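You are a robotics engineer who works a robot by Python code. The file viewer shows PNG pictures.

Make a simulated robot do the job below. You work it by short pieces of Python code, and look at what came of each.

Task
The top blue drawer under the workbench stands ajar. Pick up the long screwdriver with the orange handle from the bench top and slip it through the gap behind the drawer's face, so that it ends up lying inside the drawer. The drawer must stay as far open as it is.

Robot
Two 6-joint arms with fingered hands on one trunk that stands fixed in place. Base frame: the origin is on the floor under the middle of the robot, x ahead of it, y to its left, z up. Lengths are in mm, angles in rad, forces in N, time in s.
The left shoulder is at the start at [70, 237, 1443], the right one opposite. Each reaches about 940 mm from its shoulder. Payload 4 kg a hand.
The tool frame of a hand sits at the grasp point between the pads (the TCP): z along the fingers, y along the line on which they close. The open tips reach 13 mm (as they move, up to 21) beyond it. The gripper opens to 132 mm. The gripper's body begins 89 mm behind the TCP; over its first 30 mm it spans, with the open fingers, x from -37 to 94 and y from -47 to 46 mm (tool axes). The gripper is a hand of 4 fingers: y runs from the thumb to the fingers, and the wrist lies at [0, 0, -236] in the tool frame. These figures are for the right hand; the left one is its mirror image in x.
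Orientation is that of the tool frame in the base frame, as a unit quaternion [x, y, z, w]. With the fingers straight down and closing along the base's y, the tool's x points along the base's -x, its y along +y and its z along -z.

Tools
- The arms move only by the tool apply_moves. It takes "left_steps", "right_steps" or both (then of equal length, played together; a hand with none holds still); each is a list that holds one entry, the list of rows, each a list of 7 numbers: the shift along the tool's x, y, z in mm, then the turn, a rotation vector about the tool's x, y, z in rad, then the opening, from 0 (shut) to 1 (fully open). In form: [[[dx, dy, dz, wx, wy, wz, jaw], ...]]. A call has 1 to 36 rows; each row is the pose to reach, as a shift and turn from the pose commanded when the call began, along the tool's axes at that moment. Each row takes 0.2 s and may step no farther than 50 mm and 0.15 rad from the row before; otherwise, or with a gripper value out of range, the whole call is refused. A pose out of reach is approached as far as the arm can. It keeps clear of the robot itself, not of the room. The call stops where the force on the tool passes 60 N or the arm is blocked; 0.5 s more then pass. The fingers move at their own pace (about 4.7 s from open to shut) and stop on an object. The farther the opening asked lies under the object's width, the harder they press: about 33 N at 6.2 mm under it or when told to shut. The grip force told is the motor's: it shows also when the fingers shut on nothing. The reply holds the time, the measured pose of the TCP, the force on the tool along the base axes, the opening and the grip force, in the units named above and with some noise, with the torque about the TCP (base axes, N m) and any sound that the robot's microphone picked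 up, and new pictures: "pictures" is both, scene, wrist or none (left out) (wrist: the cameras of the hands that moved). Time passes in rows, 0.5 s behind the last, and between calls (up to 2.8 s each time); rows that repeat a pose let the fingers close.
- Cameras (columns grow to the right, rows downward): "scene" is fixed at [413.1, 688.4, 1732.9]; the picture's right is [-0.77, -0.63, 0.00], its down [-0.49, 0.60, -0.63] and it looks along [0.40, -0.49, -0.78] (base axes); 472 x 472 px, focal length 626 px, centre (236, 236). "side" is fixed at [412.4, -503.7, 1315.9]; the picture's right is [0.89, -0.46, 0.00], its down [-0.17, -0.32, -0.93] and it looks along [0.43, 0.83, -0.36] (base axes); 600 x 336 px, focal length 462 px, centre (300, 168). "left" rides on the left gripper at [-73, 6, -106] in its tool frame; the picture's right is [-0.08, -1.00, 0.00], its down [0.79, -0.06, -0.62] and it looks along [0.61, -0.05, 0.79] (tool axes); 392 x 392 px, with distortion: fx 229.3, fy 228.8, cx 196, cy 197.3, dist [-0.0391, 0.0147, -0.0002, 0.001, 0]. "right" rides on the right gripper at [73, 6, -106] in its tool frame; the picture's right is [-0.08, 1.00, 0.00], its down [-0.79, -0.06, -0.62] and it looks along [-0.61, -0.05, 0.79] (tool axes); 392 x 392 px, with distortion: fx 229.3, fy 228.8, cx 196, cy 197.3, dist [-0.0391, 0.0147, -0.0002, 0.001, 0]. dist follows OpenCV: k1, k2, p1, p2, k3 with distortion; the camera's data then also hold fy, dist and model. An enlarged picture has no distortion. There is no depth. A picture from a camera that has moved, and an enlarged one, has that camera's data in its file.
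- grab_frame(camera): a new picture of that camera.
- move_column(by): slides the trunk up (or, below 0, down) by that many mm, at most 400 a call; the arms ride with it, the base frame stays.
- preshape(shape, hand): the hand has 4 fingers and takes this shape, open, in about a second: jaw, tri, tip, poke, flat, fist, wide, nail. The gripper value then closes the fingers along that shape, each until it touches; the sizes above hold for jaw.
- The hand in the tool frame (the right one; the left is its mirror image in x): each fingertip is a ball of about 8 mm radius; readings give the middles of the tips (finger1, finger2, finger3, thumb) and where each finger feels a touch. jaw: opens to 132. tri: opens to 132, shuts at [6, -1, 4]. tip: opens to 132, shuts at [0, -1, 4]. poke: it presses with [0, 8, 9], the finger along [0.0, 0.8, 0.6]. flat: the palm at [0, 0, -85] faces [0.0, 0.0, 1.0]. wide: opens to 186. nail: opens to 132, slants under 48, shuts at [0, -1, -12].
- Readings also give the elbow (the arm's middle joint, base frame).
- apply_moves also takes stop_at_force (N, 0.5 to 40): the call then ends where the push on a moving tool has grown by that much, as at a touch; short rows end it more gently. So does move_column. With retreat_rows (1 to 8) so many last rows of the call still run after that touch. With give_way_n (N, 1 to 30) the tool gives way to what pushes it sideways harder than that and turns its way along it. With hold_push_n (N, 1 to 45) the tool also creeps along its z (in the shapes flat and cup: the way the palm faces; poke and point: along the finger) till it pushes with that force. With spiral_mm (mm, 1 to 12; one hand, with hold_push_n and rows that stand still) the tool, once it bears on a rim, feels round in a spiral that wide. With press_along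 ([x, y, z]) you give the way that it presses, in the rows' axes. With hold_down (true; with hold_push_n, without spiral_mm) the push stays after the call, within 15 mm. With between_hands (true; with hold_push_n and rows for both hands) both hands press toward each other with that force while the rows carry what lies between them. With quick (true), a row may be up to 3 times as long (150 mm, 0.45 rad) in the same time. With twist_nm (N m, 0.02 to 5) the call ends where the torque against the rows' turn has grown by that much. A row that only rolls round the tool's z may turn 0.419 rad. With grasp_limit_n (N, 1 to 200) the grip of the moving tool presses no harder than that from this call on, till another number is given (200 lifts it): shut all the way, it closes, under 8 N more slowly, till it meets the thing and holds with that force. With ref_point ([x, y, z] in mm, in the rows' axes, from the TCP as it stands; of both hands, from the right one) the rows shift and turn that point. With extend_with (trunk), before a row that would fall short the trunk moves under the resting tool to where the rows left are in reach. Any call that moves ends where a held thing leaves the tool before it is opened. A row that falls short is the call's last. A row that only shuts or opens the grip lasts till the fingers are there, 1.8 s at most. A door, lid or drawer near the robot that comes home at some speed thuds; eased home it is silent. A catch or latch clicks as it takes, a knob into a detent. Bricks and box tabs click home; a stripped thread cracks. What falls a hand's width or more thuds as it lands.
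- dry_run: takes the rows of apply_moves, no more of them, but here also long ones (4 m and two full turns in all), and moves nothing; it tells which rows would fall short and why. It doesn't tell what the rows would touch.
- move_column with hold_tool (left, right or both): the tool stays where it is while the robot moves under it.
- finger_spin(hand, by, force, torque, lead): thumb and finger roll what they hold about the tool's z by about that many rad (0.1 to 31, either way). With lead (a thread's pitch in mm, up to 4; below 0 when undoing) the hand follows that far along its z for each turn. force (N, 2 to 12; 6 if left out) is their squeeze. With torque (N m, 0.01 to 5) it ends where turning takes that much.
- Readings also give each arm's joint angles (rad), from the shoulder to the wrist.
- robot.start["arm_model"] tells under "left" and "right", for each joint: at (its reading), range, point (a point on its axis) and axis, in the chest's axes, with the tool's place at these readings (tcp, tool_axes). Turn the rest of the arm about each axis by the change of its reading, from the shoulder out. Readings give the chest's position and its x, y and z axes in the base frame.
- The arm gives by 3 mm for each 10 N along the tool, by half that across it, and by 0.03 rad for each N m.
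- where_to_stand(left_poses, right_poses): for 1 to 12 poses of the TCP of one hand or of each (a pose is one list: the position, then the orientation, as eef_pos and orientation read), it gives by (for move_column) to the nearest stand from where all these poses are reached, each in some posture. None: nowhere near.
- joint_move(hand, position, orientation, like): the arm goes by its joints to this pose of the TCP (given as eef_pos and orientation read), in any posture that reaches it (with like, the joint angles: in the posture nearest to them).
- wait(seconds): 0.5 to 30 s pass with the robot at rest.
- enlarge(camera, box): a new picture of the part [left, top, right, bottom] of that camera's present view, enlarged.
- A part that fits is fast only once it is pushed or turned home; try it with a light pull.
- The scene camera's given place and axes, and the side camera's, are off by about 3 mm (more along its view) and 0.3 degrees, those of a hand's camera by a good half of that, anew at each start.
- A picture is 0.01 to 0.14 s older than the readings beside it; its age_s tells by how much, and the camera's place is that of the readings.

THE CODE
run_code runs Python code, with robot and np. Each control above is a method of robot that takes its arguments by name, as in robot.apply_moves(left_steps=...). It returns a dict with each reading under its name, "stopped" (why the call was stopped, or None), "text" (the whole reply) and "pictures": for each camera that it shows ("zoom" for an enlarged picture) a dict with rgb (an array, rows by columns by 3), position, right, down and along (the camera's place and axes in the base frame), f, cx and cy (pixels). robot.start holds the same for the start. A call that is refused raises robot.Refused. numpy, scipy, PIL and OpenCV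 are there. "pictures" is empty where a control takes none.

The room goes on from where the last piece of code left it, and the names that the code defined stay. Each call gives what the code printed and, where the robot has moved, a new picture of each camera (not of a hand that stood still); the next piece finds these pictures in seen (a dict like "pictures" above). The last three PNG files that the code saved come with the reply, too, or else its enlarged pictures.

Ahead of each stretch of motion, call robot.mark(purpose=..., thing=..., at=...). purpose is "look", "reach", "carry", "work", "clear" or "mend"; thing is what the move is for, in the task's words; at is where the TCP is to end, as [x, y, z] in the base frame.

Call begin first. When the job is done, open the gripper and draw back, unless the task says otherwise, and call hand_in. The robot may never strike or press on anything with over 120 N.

Request:
begin()

```text
The code runs in /workdir/runs/start0.
time_s: 0.0
left_eef_pos: [493.2, 448.6, 1283.0]
left_orientation: [0.0, 1.0, 0.0, 0.0]
left_wrist_force: [0.1, 0.1, -0.6]
left_ft_torque: [0.0, 0.01, -0.02]
left_width: 131.8
left_grasp_force: 0.0
left_shape: jaw
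left_fingertips: [[-22.6, 73.7, 5.1], [-0.2, 74.1, 4.9], [23.1, 74.4, 5.7], [0.4, -75.7, 4.5]]
left_joint angles: [-0.351, 2.372, 0.0, 1.822, 2.286, -1.045, 1.772]
left_elbow: [186.7, 484.5, 1673.5]
right_eef_pos: [663.9, -62.4, 1118.5]
right_orientation: [0.0, 1.0, 0.0, 0.0]
right_wrist_force: [-0.1, -0.5, 0.3]
right_ft_torque: [0.01, 0.01, 0.04]
right_width: 132.1
right_grasp_force: 0.0
right_shape: jaw
right_fingertips: [[22.4, 74.8, 4.7], [0.5, 74.2, 5.3], [-22.9, 74.4, 5.2], [0.0, -74.7, 3.9]]
right_joint angles: [0.848, -0.335, 0.0, 1.133, -0.241, -1.998, -1.417]
right_elbow: [346.4, -118.4, 1242.7]
trunk travel left (down, up): [-925.0, 15.0]
chest position: [0.6, 0.4, 1442.2]
chest axes: [[1.0, -0.0001, -0.0004], [0.0001, 1.0, -0.0001], [0.0004, 0.0001, 1.0]]
at 0 s; pictures: scene, right, left, side
```

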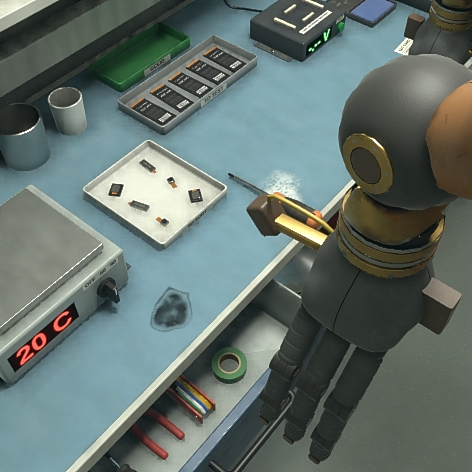

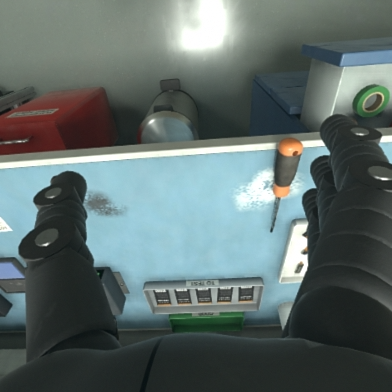

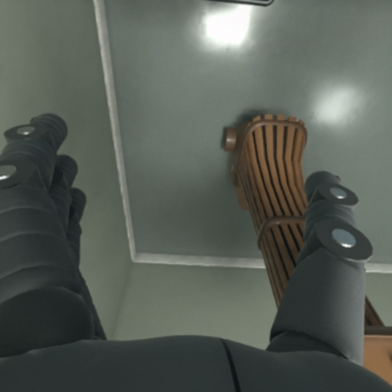

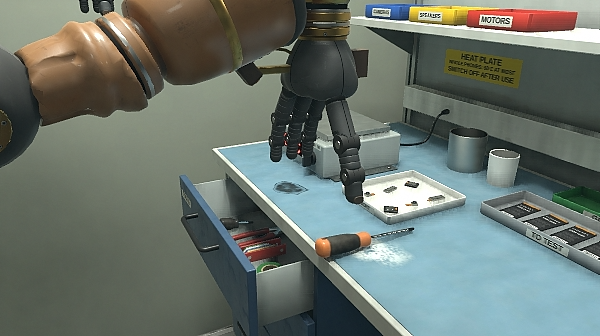

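```python
print(robot.start.keys())
for k,v in robot.start['pictures'].items():
    print(k,{a:(b if a!='rgb' else b.shape) for a,b in v.items()})
print(robot.start['arm_model'])
from PIL import Image
def save(p,n,s=1):
    im=Image.fromarray(p['rgb'].astype(np.uint8))
    if s!=1: im=im.resize((int(im.width*s),int(im.height*s)),Image.LANCZOS)
    im.save(n)
z1=robot.enlarge(camera='side',box=[300,190,440,290])['pictures']['zoom']
z2=robot.enlarge(camera='side',box=[160,150,346,336])['pictures']['zoom']
z3=robot.enlarge(camera='right',box=[220,110,350,240])['pictures']['zoom']
for z in (z1,z2,z3): print({a:(b if a!='rgb' else b.shape) for a,b in z.items()})
```

```text
dict_keys(['stopped', 'text', 'time_s', 'left_eef_pos', 'left_orientation', 'left_wrist_force', 'left_ft_torque', 'left_width', 'left_grasp_force', 'left_shape', 'left_fingertips', 'left_joint angles', 'left_elbow', 'right_eef_pos', 'right_orientation', 'right_wrist_force', 'right_ft_torque', 'right_width', 'right_grasp_force', 'right_shape', 'right_fingertips', 'right_joint angles', 'right_elbow', 'trunk travel left (down, up)', 'chest position', 'chest axes', 'pictures', 'arm_model'])
scene {'position': array([ 413.1,  688.4, 1732.9]), 'right': array([-0.7741, -0.6331,  0.    ]), 'down': array([-0.4925,  0.6022, -0.6284]), 'along': array([ 0.3978, -0.4864, -0.7779]), 'f': 626.4, 'cx': 236.0, 'cy': 236.0, 'age_s': 0.036, 'rgb': (472, 472, 3)}
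right {'position': array([ 591.1,  -57.1, 1226.9]), 'right': array([ 7.81e-02,  9.97e-01, -9.00e-04]), 'down': array([ 0.7843, -0.0608,  0.6174]), 'along': array([ 0.6154, -0.049 , -0.7867]), 'f': 229.3, 'cx': 196.0, 'cy': 197.3, 'fy': 228.8, 'dist': array([-0.0391,  0.0147, -0.0002,  0.001 ,  0.    ]), 'model': 'radial', 'age_s': 0.025, 'rgb': (392, 392, 3)}
left {'position': array([ 566.4,  454.5, 1389.8]), 'right': array([ 0.0769, -0.9971,  0.    ]), 'down': array([-0.7852, -0.0606,  0.6162]), 'along': array([-0.6144, -0.0473, -0.7876]), 'f': 229.3, 'cx': 196.0, 'cy': 197.3, 'fy': 228.8, 'dist': array([-0.0391,  0.0147, -0.0002,  0.001 ,  0.    ]), 'model': 'radial', 'age_s': 0.033, 'rgb': (392, 392, 3)}
side {'position': array([ 412.4, -503.7, 1315.9]), 'right': array([ 0.8895, -0.4569,  0.    ]), 'down': array([-0.1656, -0.3224, -0.932 ]), 'along': array([ 0.4258,  0.8291, -0.3624]), 'f': 461.6, 'cx': 300.0, 'cy': 168.0, 'age_s': 0.052, 'rgb': (336, 600, 3)}
{'left': {'at': [-0.35081, 2.3726, 0.0, 1.82143, 2.2869, -1.04615, 1.77168], 'range': [[-1.15192, 2.96706], [-0.40143, 2.56563], [0.0, 0.0], [0.03491, 2.51327], [-2.86234, 2.86234], [-2.00713, 2.00713], [-3.00197, 3.00197]], 'point': [[69.5, 163.6, 0.3], [69.5, 236.5, 0.3], [96.0, 311.3, 72.9], [187.3, 485.7, 231.5], [294.8, 487.9, 194.6], [492.0, 447.9, 78.5], [492.0, 447.9, 23.5]], 'axis': [[0.0, -1.0, -0.0001], [0.9392, 0.0, -0.3433], [0.0, 0.0, 0.0], [-0.2388, 0.7187, -0.653], [-0.8487, 0.1724, 0.5], [-0.1993, -0.9799, -0.0004], [-0.0011, -0.0001, 1.0]], 'slides': [False, False, False, False, False, False, False], 'tcp': [492.2, 447.9, -157.9], 'tool_axes': [[-1.0, -0.0002, -0.0011], [-0.0002, 1.0, 0.0001], [0.0011, 0.0001, -1.0]]}, 'right': {'at': [0.84823, -0.33458, 0.0, 1.13324, -0.24086, -1.9984, -1.41703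], 'range': [[-1.15192, 2.96706], [-0.40143, 2.56563], [0.0, 0.0], [0.03491, 2.51327], [-2.86234, 2.86234], [-2.00713, 2.00713], [-3.00197, 3.00197]], 'point': [[69.5, -164.0, 0.3], [69.5, -236.9, 0.2], [145.7, -201.6, -66.9], [344.2, -119.2, -200.1], [453.8, -94.7, -182.3], [662.6, -62.4, -85.9], [662.6, -62.4, -140.9]], 'axis': [[0.0, -1.0, -0.0001], [-0.6611, 0.0001, -0.7503], [0.0, 0.0, 0.0], [0.2464, -0.9445, -0.2172], [0.8991, 0.1391, 0.4151], [0.1529, -0.9882, -0.0002], [0.0004, 0.0002, -1.0]], 'slides': [False, False, False, False, False, False, False], 'tcp': [662.7, -62.4, -322.2], 'tool_axes': [[-1.0, 0.0002, -0.0004], [0.0002, 1.0, 0.0002], [0.0004, 0.0002, -1.0]]}}
{'position': array([ 412.4, -503.7, 1315.9]), 'right': array([ 0.8895, -0.4569,  0.    ]), 'down': array([-0.1656, -0.3224, -0.932 ]), 'along': array([ 0.4258,  0.8291, -0.3624]), 'f': 1550.9, 'cx': 64.8, 'cy': -73.9, 'age_s': 0.052, 'rgb': (336, 600, 3)}
{'position': array([ 412.4, -503.7, 1315.9]), 'right': array([ 0.8895, -0.4569,  0.    ]), 'down': array([-0.1656, -0.3224, -0.932 ]), 'along': array([ 0.4258,  0.8291, -0.3624]), 'f': 833.8, 'cx': 384.9, 'cy': 32.5, 'age_s': 0.052, 'rgb': (336, 600, 3)}
{'position': array([ 591.1,  -57.1, 1226.9]), 'right': array([ 7.81e-02,  9.97e-01, -9.00e-04]), 'down': array([ 0.7843, -0.0608,  0.6174]), 'along': array([ 0.6154, -0.049 , -0.7867]), 'f': 678.4, 'cx': -71.2, 'cy': 263.3, 'age_s': 0.025, 'rgb': (392, 392, 3)}
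at 0 s; pictures: 002_zoom.png, 003_zoom.png, 004_zoom.png
```

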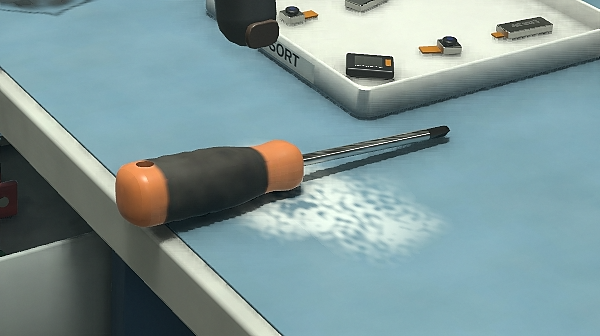

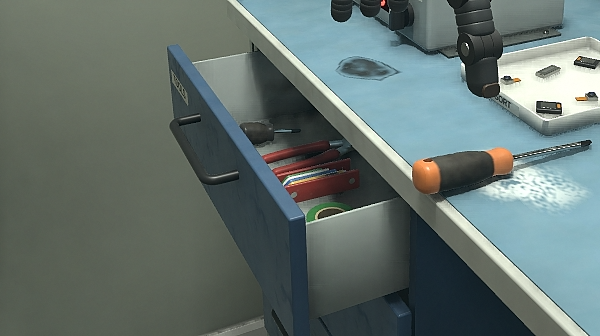

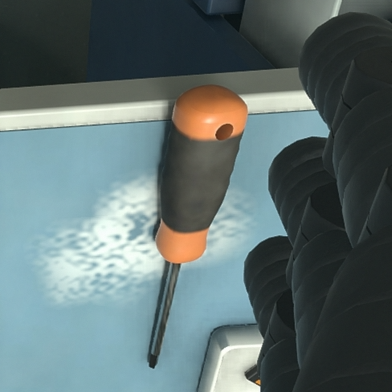

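```python
import cv2
def ray(p,u,v):
    if 'dist' in p and p.get('dist') is not None:
        K=np.array([[p['f'],0,p['cx']],[0,p['fy'],p['cy']],[0,0,1]])
        x,y=cv2.undistortPoints(np.array([[[u,v]]],float),K,np.array(p['dist']))[0,0]
    else:
        x=(u-p['cx'])/p['f'];y=(v-p['cy'])/p['f']
    d=p['along']+x*p['right']+y*p['down']
    return np.array(p['position']),d/np.linalg.norm(d)
def tri(*obs):
    A=np.zeros((3,3));b=np.zeros(3);R=[ray(*o) for o in obs]
    for o,d in R:
        M=np.eye(3)-np.outer(d,d);A+=M;b+=M@o
    X=np.linalg.solve(A,b)
    return X.round(1),[round(float(np.linalg.norm(np.cross(X-o,d))),1) for o,d in R]
def onz(p,u,v,z):
    o,d=ray(p,u,v);return (o+d*(z-o[2])/d[2]).round(1)
def proj(p,X):
    X=np.array(X,float)-p['position'];x=X@p['right']/(X@p['along']);y=X@p['down']/(X@p['along'])
    if 'dist' in p and p.get('dist') is not None:
        K=np.array([[p['f'],0,p['cx']],[0,p['fy'],p['cy']],[0,0,1]])
        return cv2.projectPoints(np.array([[x,y,1.]]),np.zeros(3),np.zeros(3),K,np.array(p['dist']))[0][0,0].round(1)
    return np.array([p['cx']+p['f']*x,p['cy']+p['f']*y]).round(1)
print('tip',tri((z1,449,130),(z3,152,366)))
print('shaft root',tri((z1,303,158),(z3,174,263)))
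print('hole',tri((z1,145,163),(z3,224,131)))
z4=robot.enlarge(camera='right',box=[262,10,392,140])['pictures']['zoom']
z5=robot.enlarge(camera='scene',box=[100,252,320,472])['pictures']['zoom']
z6=robot.enlarge(camera='scene',box=[210,140,370,300])['pictures']['zoom']
```

```text
tip (array([943.2,  68.2, 904.6]), [0.7, 0.7])
shaft root (array([845.2,  66.7, 913.8]), [1.4, 1.4])
hole (array([752.4,  72. , 931.7]), [0.1, 0.1])
at 0 s; pictures: 005_zoom.png, 006_zoom.png, 007_zoom.png
```

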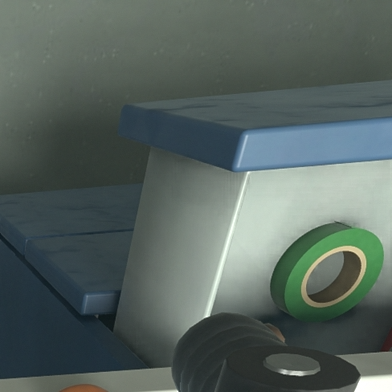

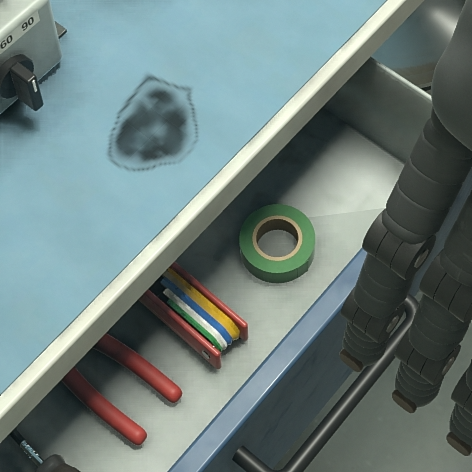

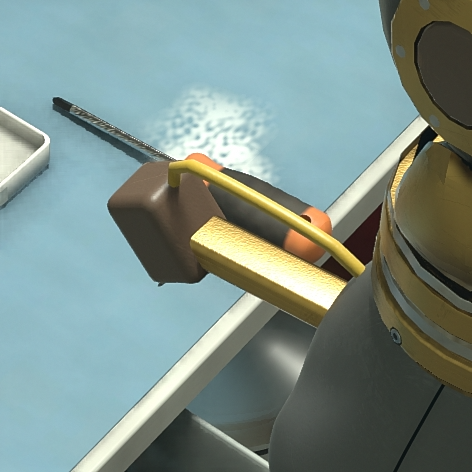

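```python
print('tip',tri((z1,449,130),(z3,152,366),(z6,53,100)))
print('hole',tri((z1,145,163),(z3,224,131),(z6,306,219)))
print('face top near back corner',tri((z2,305,217),(z4,237,170)))
print('face top near front corner',tri((z2,290,219),(z4,246,129)))
print('tape',tri((z5,277,236),(z4,335,277)))
print('wall top at face',tri((z2,306,223),(z4,249,172)))
for n,p,uv in [('z5 edge',z5,(0,402)),('z5 edge',z5,(200,195)),('z5 edge',z5,(388,0)),('z1',z1,(0,68)),('z1',z1,(280,334)),('z3',z3,(0,131)),('z3',z3,(300,110))]:
    print(n,onz(p,*uv,900))
z7=robot.enlarge(camera='side',box=[170,165,270,245])['pictures']['zoom']
z8=robot.enlarge(camera='side',box=[220,215,330,300])['pictures']['zoom']
z9=robot.enlarge(camera='side',box=[220,256,340,336])['pictures']['zoom']
```

```text
tip (array([941.1,  66.9, 906.1]), [0.8, 1.1, 0.5])
hole (array([750.5,  69.8, 934.1]), [0.8, 1.1, 0.7])
face top near back corner (array([658.7, 146.3, 854.8]), [0.2, 0.2])
face top near front corner (array([641.3, 141.9, 860.5]), [0.5, 0.5])
tape (array([750.1, 295.8, 742.2]), [0.4, 0.4])
wall top at face (array([664.4, 162.2, 836.6]), [1.2, 1.2])
z5 edge [757.5 558.3 900. ]
z5 edge [758.1 368.1 900. ]
z5 edge [759.1 146.7 900. ]
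z1 [759.4 256.9 900. ]
z1 [758.6 -37.6 900. ]
z3 [760.7 -32.8 900. ]
z3 [760.7 122.9 900. ]
at 0 s; pictures: 008_zoom.png, 009_zoom.png, 010_zoom.png
```

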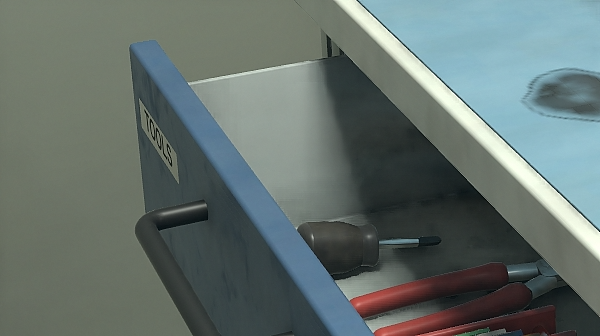

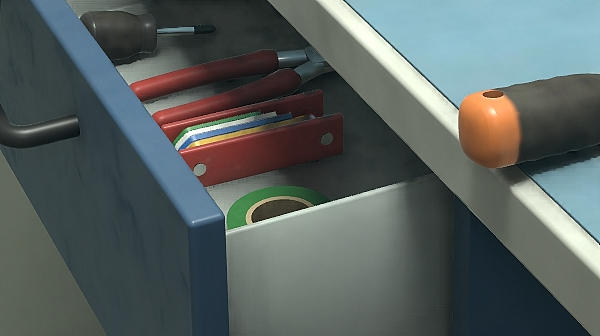

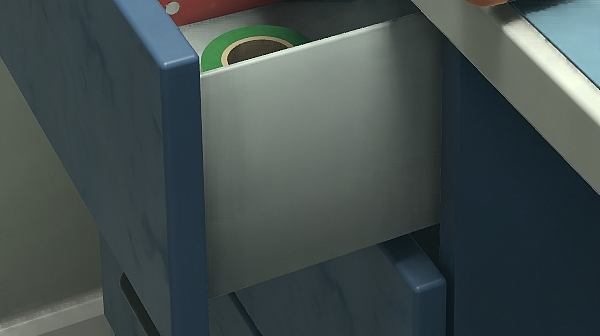

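```python
print('hex near rivet',tri((z8,199,169),(z5,240,324)))
print('plier end 1',tri((z8,155,118),(z5,177,396)))
print('plier end 2',tri((z7,352,306),(z5,141,438)))
print('tape',tri((z5,277,236),(z4,335,277),(z8,279,211)))
def onx(p,u,v,x):
    o,d=ray(p,u,v);return (o+d*(x-o[0])/d[0]).round(1)
def ony(p,u,v,y):
    o,d=ray(p,u,v);return (o+d*(y-o[1])/d[1]).round(1)
for z in (855,860):
    print('face back edge z',z,onz(z5,169,471,z),onz(z5,362,249,z),onz(z7,156,40,z),onz(z7,372,334,z),onz(z9,199,56,z),onz(z4,237,170,z),onz(z4,391,157,z))
    print('face front edge z',z,onz(z7,130,44,z),onz(z9,161,66,z),onz(z4,246,128,z),onz(z4,391,117,z),onz(z5,197,471,z))
print('floor corner',ony(z5,325,108,165),ony(z5,400,160,165),'wall top',ony(z5,372,58,163),ony(z5,432,97,163),ony(z9,201,74,162),ony(z9,418,13,162),'wall bottom',ony(z9,210,297,162),ony(z9,440,224,162))
print('far wall',onz(z7,188,83,837),onz(z7,330,57,837))
print('bench edge',onz(z5,0,446,900),onz(z5,424,0,900),onz(z3,0,89,870),onz(z3,298,68,870),onx(z1,0,135,750),onx(z1,195,335,750))
z10=robot.enlarge(camera='side',box=[230,20,400,215])['pictures']['zoom']
z11=robot.enlarge(camera='scene',box=[220,220,472,472])['pictures']['zoom']
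z12=robot.enlarge(camera='side',box=[195,135,265,185])['pictures']['zoom']
```

```text
hex near rivet (array([727.7, 369.6, 734. ]), [1.5, 1.5])
plier end 1 (array([727.7, 442.9, 730. ]), [0.9, 0.9])
plier end 2 (array([726.9, 483.5, 729.1]), [0.6, 0.6])
tape (array([749.5, 296. , 742.8]), [0.1, 1.0, 1.1])
face back edge z 855 [658.4 513.4 855. ] [657.6 309.9 855. ] [661.8 647.  855. ] [659.6 243.4 855. ] [660.  148.1 855. ] [658.5 146.3 855. ] [658.7 218.2 855. ]
face front edge z 855 [645.5 647.8 855. ] [643.1 148.5 855. ] [641.2 145.  855. ] [642.  210.8 855. ] [644.4 502.  855. ]
face back edge z 860 [657.  514.4 860. ] [656.2 312.  860. ] [659.1 634.5 860. ] [656.9 235.3 860. ] [657.3 141.1 860. ] [657.6 143.5 860. ] [657.8 214.5 860. ]
face front edge z 860 [643.  635.3 860. ] [640.6 141.5 860. ] [640.5 142.3 860. ] [641.3 207.2 860. ] [643.1 503.1 860. ]
floor corner [803.  165.  724.5] [720.3 165.  723.1] wall top [758.9 163.  839.4] [699.3 163.  839.6] [665.8 162.  835.9] [771.6 162.  835.7] wall bottom [665.8 162.  717.2] [784.4 162.  714.6]
far wall [671.3 611.8 837. ] [763.8 611.8 837. ]
bench edge [737.  577.3 900. ] [737.3 128.9 900. ] [750.4 -30.2 870. ] [750.9 131.9 870. ] [750.  238.  866.2] [750.   17.9 866.5]
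at 0 s; pictures: 011_zoom.png, 012_zoom.png, 013_zoom.png
```

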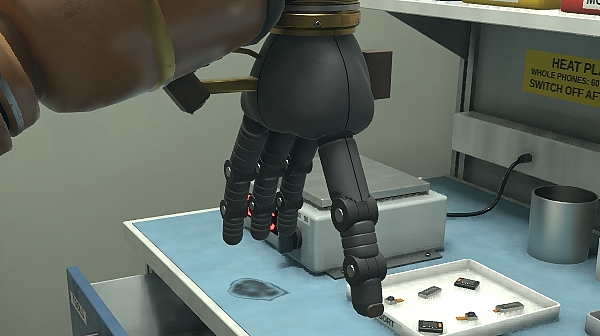

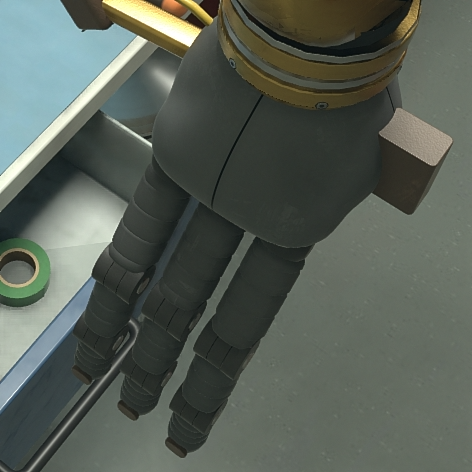

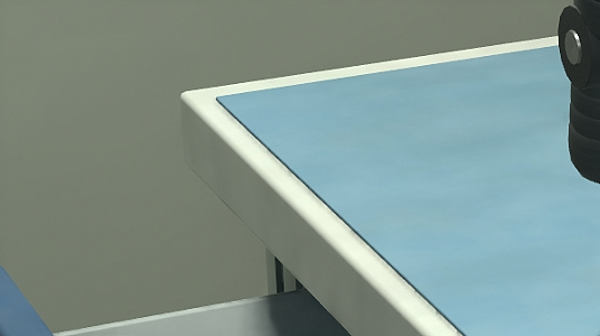

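```python
from scipy.spatial.transform import Rotation as Ro, Slerp
from scipy.optimize import least_squares
print('bench corner',onz(z12,183,93,898),onz(z12,217,97,901))
for uv in [(338,215),(350,271),(373,310)]: print('thumb',onx(z10,*uv,653)-np.array([663.9,-62.4,1118.5]))
AM=robot.start['arm_model']
def fk(h,q):
    m=AM[h];R=np.eye(3);t=np.zeros(3);pts=[]
    for i in range(7):
        p=np.array(m['point'][i]);pts.append(R@p+t)
        a=np.array(m['axis'][i])
        if np.linalg.norm(a)<.5: continue
        Ri=Ro.from_rotvec(a/np.linalg.norm(a)*(q[i]-m['at'][i])).as_matrix()
        t=R@(p-Ri@p)+t;R=R@Ri
    return R@np.array(m['tcp'])+t,R@np.array(m['tool_axes']).T,pts
idx=[0,1,3,4,5,6]
def ik(h,P,Rt,cz,q0):
    m=AM[h];lo=np.array(m['range'])[idx,0];hi=np.array(m['range'])[idx,1]
    Pc=np.array(P)-[0.6,0.4,cz]
    def full(x): q=np.zeros(7);q[idx]=x;return q
    def f(x):
        p,R,_=fk(h,full(x));return np.r_[p-Pc,200*Ro.from_matrix(R@Rt.T).as_rotvec()]
    r=least_squares(f,np.clip(np.array(q0)[idx],lo+1e-4,hi-1e-4),bounds=(lo,hi),max_nfev=60)
    return full(r.x),np.linalg.norm(r.fun)
def allik(h,P,Rt,cz,n=14):
    rng=np.random.default_rng(0);out=[];rg=np.array(AM[h]['range'])
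    for k in range(n):
        q,e=ik(h,P,Rt,cz,AM[h]['at'] if k==0 else rng.uniform(rg[:,0],rg[:,1]))
        if e<1 and not any(np.abs(q-o).max()<.05 for o in out): out.append(q)
    return out
R0=Ro.from_quat([0,1,0,0]).as_matrix()
def Rz(d): return Ro.from_euler('z',d,degrees=True).as_matrix()
def Ry(d): return Ro.from_euler('y',d,degrees=True).as_matrix()
def Rx(d): return Ro.from_euler('x',d,degrees=True).as_matrix()
np.set_printoptions(suppress=True,precision=2,linewidth=150)
for flip in (0,180):
  for th in (15,20,25):
    for cz in (1200,1300):
        Rp=Ry(-th)@Rz(flip)@R0
        for q in allik('left',[790,69,917],Rp,cz,8): print(flip,th,cz,q,'elbow',fk('left',q)[2][3]+[0,0,cz])
```

```text
bench corner [753.5 695.7 898. ] [762.  675.7 901. ]
thumb [-10.9 -56.4  47.2]
thumb [-10.9 -71.8  16.6]
thumb [-10.9 -97.5   1.7]
180 15 1200 [ 1.15 -0.26  0.    0.67 -0.16 -1.57 -1.36] elbow [ 398.42  143.39 1088.16]
180 15 1300 [ 1.12 -0.25  0.    0.43 -0.17 -1.31 -1.34] elbow [ 396.25  148.24 1178.33]
180 20 1200 [ 1.05 -0.28  0.    0.85 -0.21 -1.57 -1.39] elbow [ 383.3   137.43 1054.87]
180 20 1300 [ 0.98 -0.26  0.    0.69 -0.22 -1.34 -1.36] elbow [ 373.76  142.79 1132.73]
180 25 1200 [ 0.96 -0.3   0.    0.99 -0.26 -1.53 -1.41] elbow [ 368.1   131.41 1029.33]
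180 25 1300 [ 0.88 -0.28  0.    0.84 -0.26 -1.31 -1.38] elbow [ 354.61  137.64 1104.42]
at 0 s; pictures: none, as the robot has not moved
```

```python
pr=robot.start['pictures']['right'];T=np.array([663.9,-62.4,1118.5])
for a,b in [((338,215),(47,237)),((350,271),(53,192)),((227,170),(380,172)),((223,210),(361,131))]:
    X,e=tri((z10,*a),(pr,*b));print(R0.T@(X-T),e)
qs=np.array(AM['left']['at'])
cz=1272
for flip,q7 in ((0,1.78),(180,-1.36)):
    Rp=Ry(-15)@Rz(flip)@R0
    Pg=np.array([787,69,928.]);Pp=Pg-100*Rp[:,2]
    qg,e=ik('left',Pg,Rp,cz,[1,-.25,0,.6,-.2,-1.4,q7]);qp,e2=ik('left',Pp,Rp,cz,qg)
    print(flip,qg,e,qp,e2)
    p0=fk('left',qs)[0];p1=fk('left',qp)[0]
    for s in np.linspace(0,1,11):
        p,R,pts=fk('left',qs+(qp-qs)*s);d=(p1-p0)/np.linalg.norm(p1-p0)
        print('  ',round(s,1),(p+[0,0,cz]).round(),R[:,2],'dev',np.linalg.norm(np.cross(p-p0,d)).round(),'elbow',(pts[3]+[0,0,cz]).round())
Rd=Rz(-90)@R0
for y in (235,350):
    print(y,ik('left',[702,y,778],Rd,cz,[1,0,0,.6,-.2,-1.4,0]))
pl=robot.start['pictures']['left']
print('walls',onz(pl,100,10,0),onz(pl,135,252,0),onz(pl,385,263,0))
```

```text
[ 11.4 -57.9 -48.3] [0.7, 0.7]
[ 10.7 -72.  -16.9] [0.4, 0.4]
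[ 32.6  57.8 -50.1] [0.0, 0.0]
[ 30.6  71.7 -16.2] [0.2, 0.2]
0 [ 1.09 -0.26  0.    0.61 -0.17 -1.45  1.78] 1.8934362814101637e-11 [ 1.06 -0.29  0.    0.94 -0.2  -1.76  1.74] 6.747186109177841e-13
   0.0 [ 492.  448. 1114.] [ 0.  0. -1.] dev 0.0 elbow [ 187.  486. 1504.]
   0.1 [ 509.  525. 1128.] [ 0.17  0.01 -0.99] dev 59.0 elbow [ 138.  545. 1445.]
   0.2 [ 519.  592. 1118.] [ 0.29  0.02 -0.96] dev 106.0 elbow [ 107.  582. 1365.]
   0.3 [ 529.  639. 1082.] [ 0.37  0.04 -0.93] dev 152.0 elbow [ 101.  595. 1276.]
   0.4 [ 550.  655. 1028.] [ 0.41  0.04 -0.91] dev 200.0 elbow [ 120.  583. 1188.]
   0.5 [585. 632. 968.] [ 0.41  0.02 -0.91] dev 244.0 elbow [ 162.  546. 1113.]
   0.6 [634. 569. 920.] [ 0.39 -0.02 -0.92] dev 269.0 elbow [ 219.  487. 1062.]
   0.7 [689. 471. 896.] [ 0.34 -0.06 -0.94] dev 262.0 elbow [ 281.  411. 1040.]
   0.8 [736. 346. 906.] [ 0.29 -0.08 -0.95] dev 214.0 elbow [ 337.  322. 1047.]
   0.9 [763. 207. 951.] [ 0.26 -0.06 -0.96] dev 125.0 elbow [ 374.  228. 1081.]
   1.0 [ 761.   69. 1025.] [ 0.26 -0.   -0.97] dev 0.0 elbow [ 385.  134. 1133.]
180 [ 1.09 -0.26  0.    0.61 -0.17 -1.45 -1.36] 1.538474458683389e-11 [ 1.06 -0.29  0.    0.94 -0.2  -1.76 -1.4 ] 2.4117364866327124e-13
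   0.0 [ 492.  448. 1114.] [ 0.  0. -1.] dev 0.0 elbow [ 187.  486. 1504.]
   0.1 [ 509.  525. 1128.] [ 0.17  0.01 -0.99] dev 59.0 elbow [ 138.  545. 1445.]
   0.2 [ 519.  593. 1118.] [ 0.29  0.02 -0.96] dev 106.0 elbow [ 107.  582. 1365.]
   0.3 [ 529.  639. 1082.] [ 0.37  0.04 -0.93] dev 152.0 elbow [ 101.  595. 1276.]
   0.4 [ 550.  655. 1028.] [ 0.41  0.04 -0.91] dev 200.0 elbow [ 120.  583. 1188.]
   0.5 [585. 632. 968.] [ 0.41  0.02 -0.91] dev 244.0 elbow [ 162.  546. 1113.]
   0.6 [634. 569. 920.] [ 0.39 -0.02 -0.92] dev 269.0 elbow [ 219.  487. 1062.]
   0.7 [689. 471. 896.] [ 0.34 -0.06 -0.94] dev 262.0 elbow [ 281.  411. 1040.]
   0.8 [736. 346. 906.] [ 0.29 -0.08 -0.95] dev 214.0 elbow [ 337.  322. 1047.]
   0.9 [763. 207. 951.] [ 0.26 -0.06 -0.96] dev 125.0 elbow [ 374.  228. 1081.]
   1.0 [ 761.   69. 1025.] [ 0.26  0.   -0.97] dev 0.0 elbow [ 385.  134. 1133.]
235 (array([ 0.86, -0.  ,  0.  ,  0.66, -0.  , -1.52,  0.  ]), np.float64(7.242506793453415e-13))
350 (array([ 0.92,  0.17,  0.  ,  0.53,  0.1 , -1.46, -0.15]), np.float64(2.1211061899765358e-12))
walls [577.9 914.8   0. ] [-1223.9   900.      0. ] [-1219.8 -1613.4     0. ]
at 0 s; pictures: none, as the robot has not moved
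```

```python
print('camera box');
for uv in [(162,87),(190,114),(209,95),(193,72),(255,84),(255,92),(258,55)]: print(uv,R0.T@(ony(z10,*uv,-62.4+6-10)-T))
print('block')
for uv in [(393,52),(389,98),(372,99),(362,52)]: print(uv,R0.T@(ony(z10,*uv,-62.4-8)-T))
Tl=np.array([493.2,448.6,1283.0])
for uv in [(441,166),(412,215),(375,192)]: print('L block',uv,R0.T@(ony(z11,*uv,448.6+8)-Tl))
for uv in [(107,205),(155,283),(205,272),(147,162)]: print('L cam',uv,R0.T@(ony(z6,*uv,448.6+6+10)-Tl))
print('handle outline side')
for uv in [(116,195),(122,168),(135,225),(165,157),(168,222),(200,149),(205,215),(250,146),(255,197),(262,145),(268,192),(280,141),(287,189),(304,165)]: print(uv,ony(z1,*uv,69.5))
print('handle outline top')
for uv in [(210,85),(173,115),(247,115),(165,160),(238,160),(160,200),(222,205),(160,226),(208,230),(156,243),(207,245),(178,263),(152,366)]: print(uv,onz(z3,*uv,917))
z13=robot.enlarge(camera='side',box=[310,220,390,270])['pictures']['zoom']
z14=robot.enlarge(camera='scene',box=[205,265,325,385])['pictures']['zoom']
```

```text
camera box
(162, 87) [  99.    -4.  -122.1]
(190, 114) [  82.6   -4.  -105.1]
(209, 95) [  70.2   -4.  -115.3]
(193, 72) [  79.8   -4.  -129.3]
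(255, 84) [  40.    -4.  -119.5]
(255, 92) [  40.    -4.  -114.7]
(258, 55) [  37.8   -4.  -136.5]
block
(393, 52) [ -57.3   -8.  -133.4]
(389, 98) [ -56.1   -8.  -103.9]
(372, 99) [ -42.7   -8.  -104.3]
(362, 52) [ -33.5   -8.  -134.7]
L block (441, 166) [  54.8    8.  -141. ]
L block (412, 215) [  53.7    8.  -109.7]
L block (375, 192) [  39.9    8.  -109.9]
L cam (107, 205) [ -93.9   16.  -128. ]
L cam (155, 283) [ -79.1   16.  -110.8]
L cam (205, 272) [ -65.3   16.  -125.5]
L cam (147, 162) [ -82.9   16.  -150.1]
handle outline side
(116, 195) [734.8  69.5 919.7]
(122, 168) [738.   69.5 933.9]
(135, 225) [745.9  69.5 899.6]
(165, 157) [762.2  69.5 933.7]
(168, 222) [764.9  69.5 895.9]
(200, 149) [782.4  69.5 932.9]
(205, 215) [786.8  69.5 893.7]
(250, 146) [812.4  69.5 927. ]
(255, 197) [817.   69.5 895.9]
(262, 145) [819.7  69.5 925.6]
(268, 192) [825.   69.5 896.7]
(280, 141) [830.8  69.5 925.1]
(287, 189) [837.   69.5 895.2]
(304, 165) [847.   69.5 906.8]
handle outline top
(210, 85) [735.3  67.  917. ]
(173, 115) [749.8  51.5 917. ]
(247, 115) [752.6  88.1 917. ]
(165, 160) [775.1  51.  917. ]
(238, 160) [778.1  88.7 917. ]
(160, 200) [799.8  51.7 917. ]
(222, 205) [805.7  85.7 917. ]
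(160, 226) [817.2  53.9 917. ]
(208, 230) [822.  81. 917.]
(156, 243) [828.9  53.2 917. ]
(207, 245) [832.6  82.3 917. ]
(178, 263) [844.5  67.8 917. ]
(152, 366) [930.6  63.5 917. ]
at 0 s; pictures: 014_zoom.png, 015_zoom.png
```

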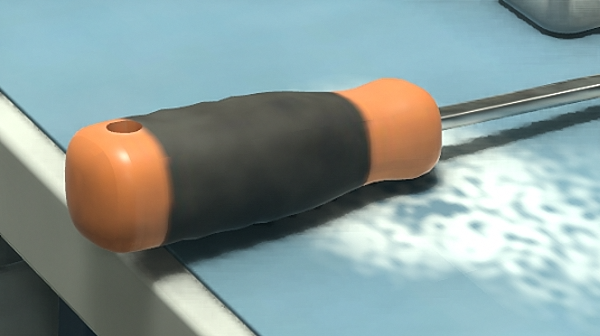

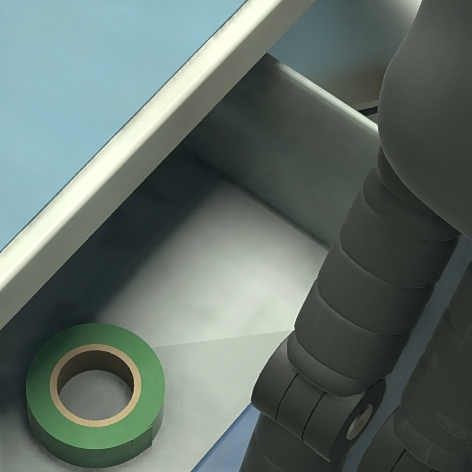

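```python
TH=21
Rp=Ry(-TH)@Rz(180)@R0
G=np.array([771,69.3,918.5]);Pg=G-Rp@np.array([0,-1,11.5])
print(Pg,Ro.from_matrix(Rp).as_quat())
cz=1292
qg,e=ik('left',Pg,Rp,cz,[1,-.25,0,.6,-.2,-1.4,-1.36]);print(qg,e)
Pp=np.array([725,165,1050.])
qp,e=ik('left',Pp,Rp,cz,qg);print(qp,e)
p0=fk('left',qs)[0];p1=fk('left',qp)[0]
for s in np.linspace(0,1,11):
    p,R,pts=fk('left',qs+(qp-qs)*s);d=(p1-p0)/np.linalg.norm(p1-p0)
    print('  ',round(s,1),(p+[0,0,1442]).round(),R[:,2],'dev',np.linalg.norm(np.cross(p-p0,d)).round(),'elbow',(pts[3]+[0,0,1442]).round())
ps=robot.start['pictures']['side']
def caps(h,q,cz,w=74):
    p,R,pts=fk(h,q);o=np.array([0,0,cz]);f=lambda v:p+o+R@np.array(v,float);s=1 if h=='right' else -1
    C=[(pts[1]+o,pts[3]+o,55),(pts[3]+o,pts[5]+o,50),(pts[5]+o,f([0,0,-115]),42),(f([s*40,6,-117]),f([s*84,6,-117]),14)]
    for x in (-23,0,23): C.append((f([x,34,-93]),f([x,w,5]),11))
    C.append((f([0,-34,-93]),f([0,-w,5]),11));return C
ims=[]
for d in [(0,-80,-20),(-60,-50,-60),(20,-140,-20),(0,-60,-120)]:
    q,e=ik('right',T+[0,0,-150]+d,R0,cz,AM['right']['at']);print(d,q,e)
    im=ps['rgb'].copy()
    for a,b,r in caps('right',q,cz):
        for s in np.linspace(0,1,25):
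            X=a+(b-a)*s;dep=(X-ps['position'])@ps['along']
            if dep>100: cv2.circle(im,tuple(int(v) for v in proj(ps,X)),int(r*ps['f']/dep),(255,0,255),-1)
    im=(im*.5+ps['rgb']*.5).astype(np.uint8)
    for X in [(658,228,858),(750,228,870),(750,228,900)]: cv2.circle(im,tuple(int(v) for v in proj(ps,X)),3,(0,255,0),-1)
    ims.append(im)
Image.fromarray(np.vstack([np.hstack(ims[:2]),np.hstack(ims[2:])])).save('sim.png')
```

```text
[766.88  68.3  929.24] [ 0.98 -0.    0.18 -0.  ]
[ 0.86 -0.29  0.    0.95 -0.26 -1.47 -1.4 ] 5.69682075553879e-13
[ 0.84 -0.16  0.    1.4  -0.15 -1.88 -1.54] 4.082796096436041e-13
   0.0 [ 492.  448. 1284.] [ 0.  0. -1.] dev 0.0 elbow [ 187.  486. 1674.]
   0.1 [ 495.  508. 1284.] [ 0.11  0.   -0.99] dev 42.0 elbow [ 143.  542. 1617.]
   0.2 [ 499.  557. 1265.] [ 0.2   0.01 -0.98] dev 83.0 elbow [ 112.  579. 1542.]
   0.3 [ 509.  588. 1233.] [ 0.28  0.02 -0.96] dev 125.0 elbow [ 101.  595. 1457.]
   0.4 [ 529.  597. 1192.] [ 0.33  0.03 -0.94] dev 165.0 elbow [ 110.  587. 1372.]
   0.5 [ 559.  580. 1150.] [ 0.36  0.03 -0.93] dev 198.0 elbow [ 139.  557. 1294.]
   0.6 [ 599.  536. 1117.] [ 0.38  0.03 -0.93] dev 214.0 elbow [ 183.  506. 1233.]
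   0.7 [ 643.  468. 1102.] [ 0.38  0.02 -0.92] dev 206.0 elbow [ 235.  438. 1195.]
   0.8 [ 685.  379. 1109.] [ 0.37  0.   -0.93] dev 168.0 elbow [ 287.  358. 1183.]
   0.9 [ 715.  275. 1142.] [ 0.36 -0.   -0.93] dev 99.0 elbow [ 329.  269. 1196.]
   1.0 [ 724.  165. 1200.] [ 0.36  0.   -0.93] dev 0.0 elbow [ 355.  179. 1231.]
(0, -80, -20) [ 0.79 -0.19  0.    1.21 -0.15 -2.01 -1.5 ] 0.9498427388863148
(-60, -50, -60) [ 0.57 -0.3   0.    1.45 -0.28 -2.01 -1.53] 4.073952503550276
(20, -140, -20) [ 0.84 -0.06  0.    1.13 -0.05 -1.98 -1.54] 2.4676491774465927e-13
(0, -60, -120) [ 0.72 -0.21  0.    1.04 -0.16 -1.76 -1.46] 2.2077558166197446e-13
at 0 s; pictures: sim.png
```

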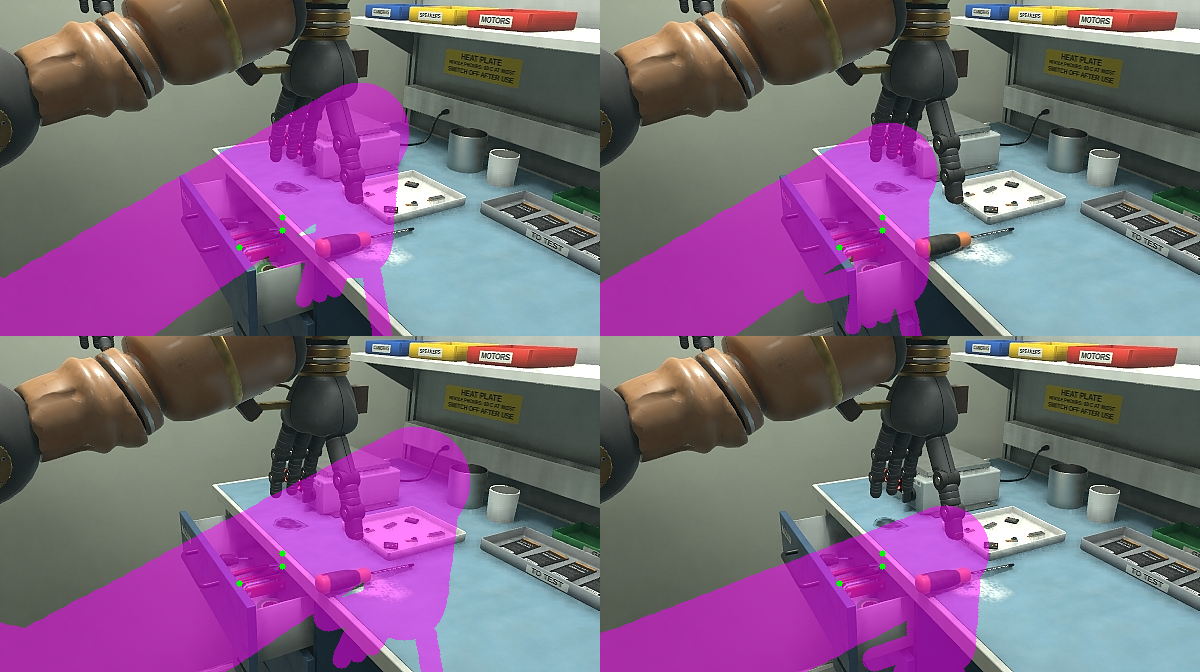

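```python
robot.mark(purpose='reach',thing='long screwdriver with the orange handle',at=Pg.round(1).tolist())
def show(r):
    print(r['text'])
r=robot.joint_move(hand='left',position=(Pp+[0,0,150]).tolist(),orientation=Ro.from_matrix(Rp).as_quat().tolist(),like=qp.tolist())
show(r)
```

```text
time_s: 7.3
left_eef_pos: [725.9, 163.3, 1198.1]
left_orientation: [0.983, 0.001, 0.181, 0.002]
left_wrist_force: [0.0, -0.1, 0.0]
left_ft_torque: [-0.02, 0.0, 0.0]
left_width: 131.9
left_grasp_force: 0.0
left_shape: jaw
left_fingertips: [[-22.6, 73.7, 5.1], [-0.2, 74.1, 4.9], [23.1, 74.4, 5.7], [0.4, -75.7, 4.5]]
left_joint angles: [0.845, -0.161, 0.0, 1.403, -0.147, -1.883, -1.541]
left_elbow: [354.2, 177.3, 1231.5]
right_eef_pos: [664.0, -62.4, 1118.3]
right_orientation: [0.0, 1.0, 0.0, 0.0]
right_wrist_force: [0.4, 0.6, 0.6]
right_ft_torque: [-0.01, 0.02, 0.0]
right_width: 132.1
right_grasp_force: 0.0
right_shape: jaw
right_fingertips: [[22.4, 74.8, 4.7], [0.5, 74.2, 5.3], [-22.9, 74.4, 5.2], [0.0, -74.7, 3.9]]
right_joint angles: [0.848, -0.335, 0.0, 1.133, -0.241, -1.998, -1.417]
right_elbow: [346.4, -118.4, 1242.7]
trunk travel left (down, up): [-925.0, 15.0]
chest position: [0.7, 0.3, 1442.0]
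chest axes: [[1.0, 0.0, -0.0004], [0.0, 1.0, -0.0001], [0.0004, 0.0001, 1.0]]
at 7 s; pictures: scene, left, side
```

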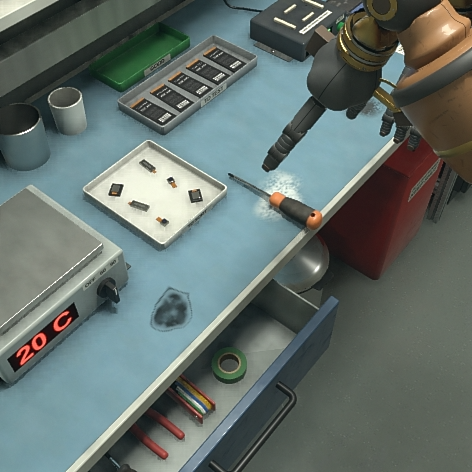

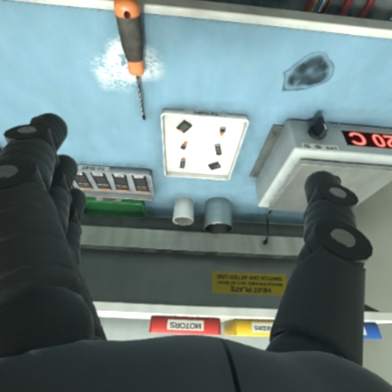

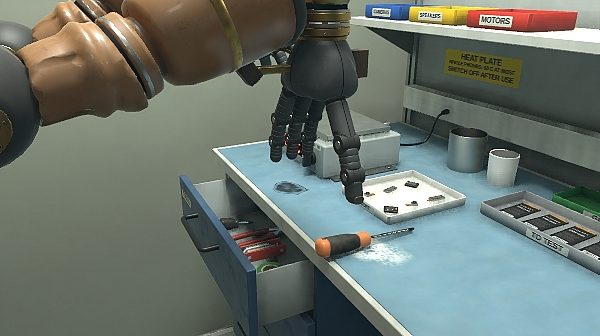

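```python
ref_scene=seen['scene'];ref_side=seen['side']
s1=robot.enlarge(camera='scene',box=[220,145,330,255])['pictures']['zoom']
s2=robot.enlarge(camera='scene',box=[205,260,345,400])['pictures']['zoom']
s3=robot.enlarge(camera='scene',box=[100,232,340,472])['pictures']['zoom']
```

```text
at 7 s; pictures: 018_zoom.png, 019_zoom.png, 020_zoom.png
```

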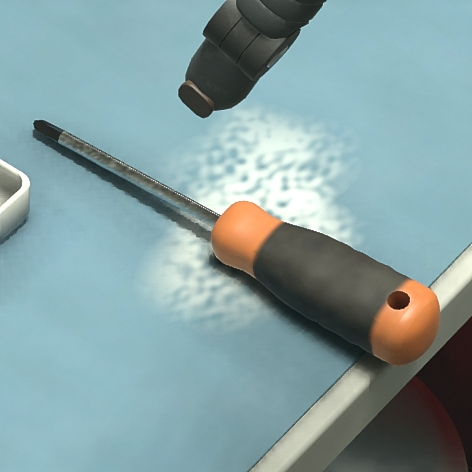

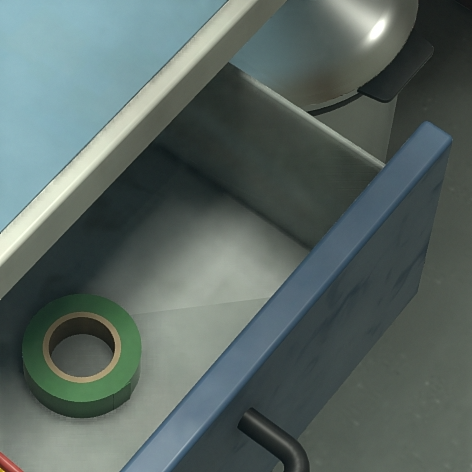

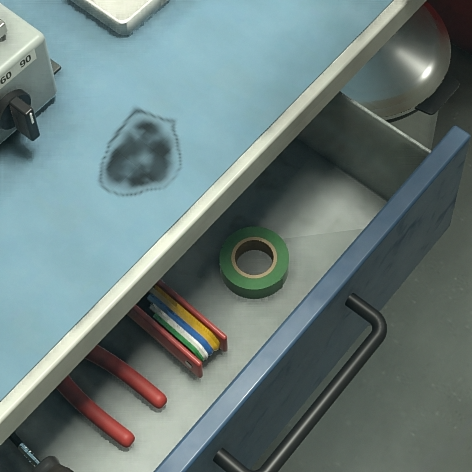

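```python
print('face back corner',tri((s2,427,121),(z9,199,56),(z4,237,170)))
print('face front corner',tri((s2,453,139),(z9,161,66),(z4,246,128)))
print('tip',tri((s1,34,123),(z1,449,130),(z3,152,366),(seen['left'],144,120)))
print('hole',tri((s1,399,300),(z1,145,163),(z3,224,131)))
print('edges',onz(s1,356,250,917.5),onz(s1,302,322,917.5),onz(s1,420,283,919),onz(s1,370,352,919))
print('floor edge',onz(s2,310,250,723),onz(s2,160,142,723),'wall top',onz(s2,385,167,837),onz(s2,230,64,837))
r=robot.move_column(by=-150);show(r)
```

```text
face back corner (array([656.6, 141.7, 860.6]), [1.5, 1.1, 1.5])
face front corner (array([640.2, 141.8, 860.1]), [0.7, 0.5, 0.5])
tip (array([940.8,  66.7, 906. ]), [0.3, 0.6, 1.4, 1.2])
hole (array([751.2,  70.7, 933. ]), [0.6, 0.5, 0.8])
edges [786.1  47.6 917.5] [780.4  92.6 917.5] [755.1  47.  919. ] [749.8  89.3 919. ]
floor edge [695.8 165.6 723. ] [802.4 162.7 723. ] wall top [662.6 162.6 837. ] [760.1 161.7 837. ]
time_s: 9.7
left_eef_pos: [725.5, 164.5, 1049.3]
left_orientation: [0.983, 0.0, 0.182, 0.002]
left_wrist_force: [0.4, -0.4, 0.1]
left_ft_torque: [-0.01, 0.0, 0.03]
left_width: 131.9
left_grasp_force: 0.1
left_shape: jaw
left_fingertips: [[-22.6, 73.7, 5.1], [-0.2, 74.1, 4.9], [23.1, 74.4, 5.7], [0.4, -75.7, 4.5]]
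left_joint angles: [0.845, -0.161, 0.0, 1.401, -0.147, -1.881, -1.539]
left_elbow: [351.9, 179.6, 1079.7]
right_eef_pos: [662.7, -61.6, 971.5]
right_orientation: [0.0, 1.0, 0.0, 0.0]
right_wrist_force: [0.2, 0.1, 0.6]
right_ft_torque: [0.02, 0.0, 0.0]
right_width: 132.1
right_grasp_force: 0.1
right_shape: jaw
right_fingertips: [[22.4, 74.8, 4.7], [0.5, 74.2, 5.3], [-22.9, 74.4, 5.2], [0.0, -74.7, 3.9]]
right_joint angles: [0.85, -0.335, 0.0, 1.134, -0.241, -2.0, -1.417]
right_elbow: [344.6, -117.1, 1094.8]
trunk travel left (down, up): [-775.0, 165.0]
chest position: [-0.3, 0.9, 1291.7]
chest axes: [[1.0, 0.0, 0.0001], [0.0, 1.0, 0.0], [-0.0001, 0.0, 1.0]]
at 10 s; pictures: scene, right, left, side
```

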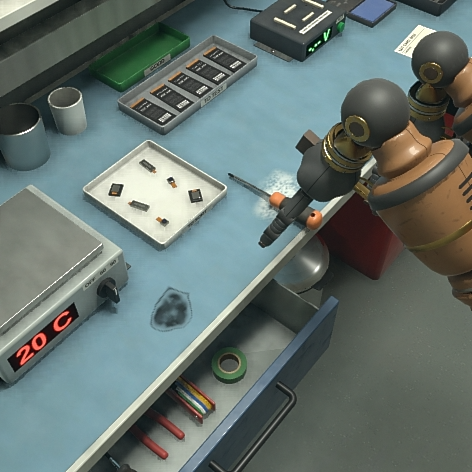

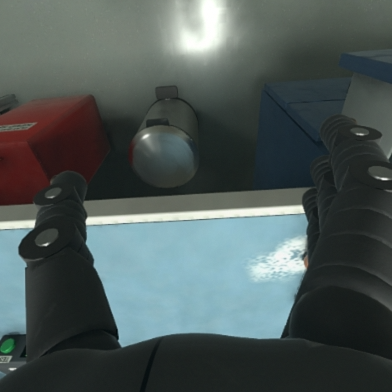

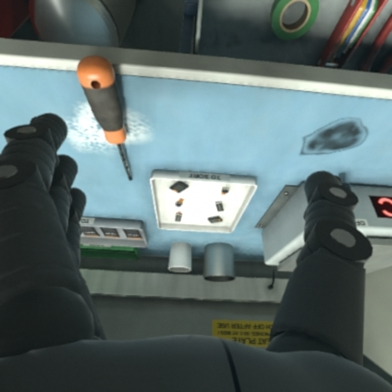

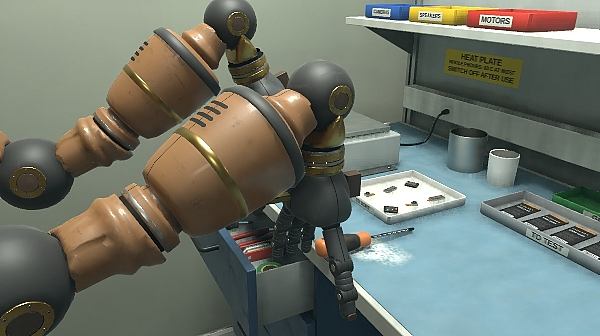

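```python
l1=robot.enlarge(camera='left',box=[40,45,180,185])['pictures']['zoom']
l2=robot.enlarge(camera='left',box=[180,0,330,110])['pictures']['zoom']
r1=robot.enlarge(camera='right',box=[220,160,310,240])['pictures']['zoom']
```

```text
at 10 s; pictures: 023_zoom.png, 024_zoom.png, 025_zoom.png
```

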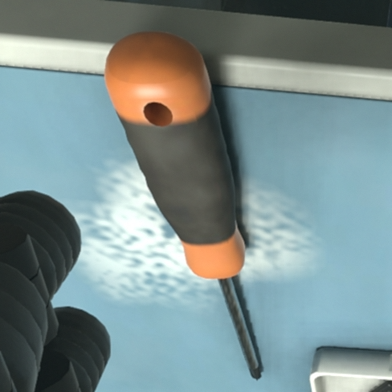

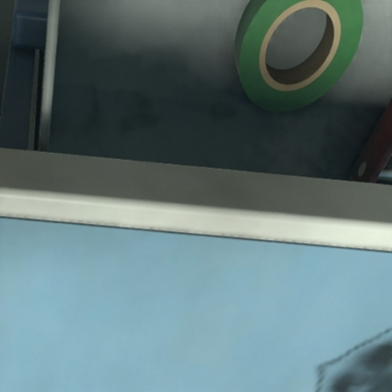

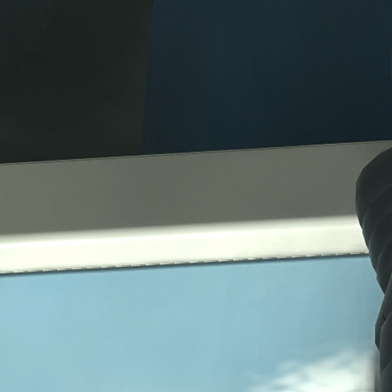

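```python
def edge(*obs):
    A=[];b=[]
    for ob in obs:
        o,d=ray(*ob);n=np.array([d[2],-d[0]]);n/=np.linalg.norm(n);A.append(n);b.append(n@o[[0,2]])
    A=np.array(A);b=np.array(b);x=np.linalg.lstsq(A,b,rcond=None)[0];return x,A@x-b
print('bench lower edge',edge((r1,200,152),(l2,150,160),(z3,100,82),(s2,230,62),(z1,0,135),(z1,195,335)))
print('mat edge',edge((r1,200,264),(l2,150,231),(z3,100,124),(z5,200,195),(z1,0,68),(z1,280,334)))
print('bench top edge',edge((r1,200,225),(l2,150,200),(z3,100,107),(z1,0,92)))
print('hole',tri((s1,399,300),(z1,145,163),(z3,224,131),(l1,158,114)))
print('tip',tri((s1,34,123),(z1,449,130),(z3,152,366),(l1,257,378)))
print('handle mid',onz(l1,175,140,918),onz(l1,160,90,919),onz(l1,214,258,914))
cur={'left':(Pp.copy(),Rp.copy()),'right':(np.array([662.7,-61.6,971.5]),R0.copy())}
def rows(h,poses):
    P0,Rc=cur[h];out=[]
    for P,R,j in poses: out.append([*map(float,Rc.T@(np.array(P)-P0)),*map(float,Ro.from_matrix(Rc.T@R).as_rotvec()),float(j)])
    return [out]
def meas(r,h='left'): return np.array(r[h+'_eef_pos']),Ro.from_quat(r[h+'_orientation']).as_matrix()
cur['left']=meas(r)
ease=lambda s:s*s*(3-2*s)
Pa=Pg+[0,.5,0]-38*Rp[:,2]
N=14;C1=Pa-55*Rp[:,2];L=[];Rr=[]
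for k in range(1,N+1):
    s=ease(k/N);L.append(((1-s)**2*cur['left'][0]+2*s*(1-s)*C1+s*s*Pa,Rp,1-(1-60/132)*k/N))
    s2_=ease(min(1,k/8));Rr.append((cur['right'][0]+s2_*np.array([0,-80,-30]),R0,1))
print(robot.dry_run(left_steps=rows('left',L),right_steps=rows('right',Rr))['text'])
```

```text
bench lower edge (array([750.49, 865.27]), array([-0.28, -1.73,  2.06, -0.55,  0.18,  0.33]))
mat edge (array([759.54, 898.91]), array([-0.49, -0.7 ,  1.54, -0.9 ,  0.57, -0.04]))
bench top edge (array([754.17, 889.54]), array([ 0.23, -2.3 ,  1.72,  0.36]))
hole (array([750.9,  70.9, 932.5]), [0.6, 0.6, 1.1, 1.5])
tip (array([941.1,  66.8, 905.6]), [0.6, 0.4, 1.5, 1.5])
handle mid [769.   68.2 918. ] [749.4  68.9 919. ] [831.5  67.4 914. ]
left hand would fall short: row 9, 10, 11, 12, 13, 14 (row 9: the arm would meet the robot's body; short by 4.0 mm and 0.0 rad; another posture of the arm reaches the last pose; with extend_with the robot looks for a place from which the rows are in reach)
left fingertips at the last pose, as now bent (base frame): [[733.0, -4.0, 952.0], [755.0, -4.0, 960.0], [776.0, -4.0, 968.0], [754.0, 146.0, 962.0]]
right fingertips at the last pose, as now bent (base frame): [[640.0, -68.0, 935.0], [663.0, -68.0, 935.0], [686.0, -68.0, 935.0], [663.0, -217.0, 936.0]]
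at 10 s; pictures: scene, side
```

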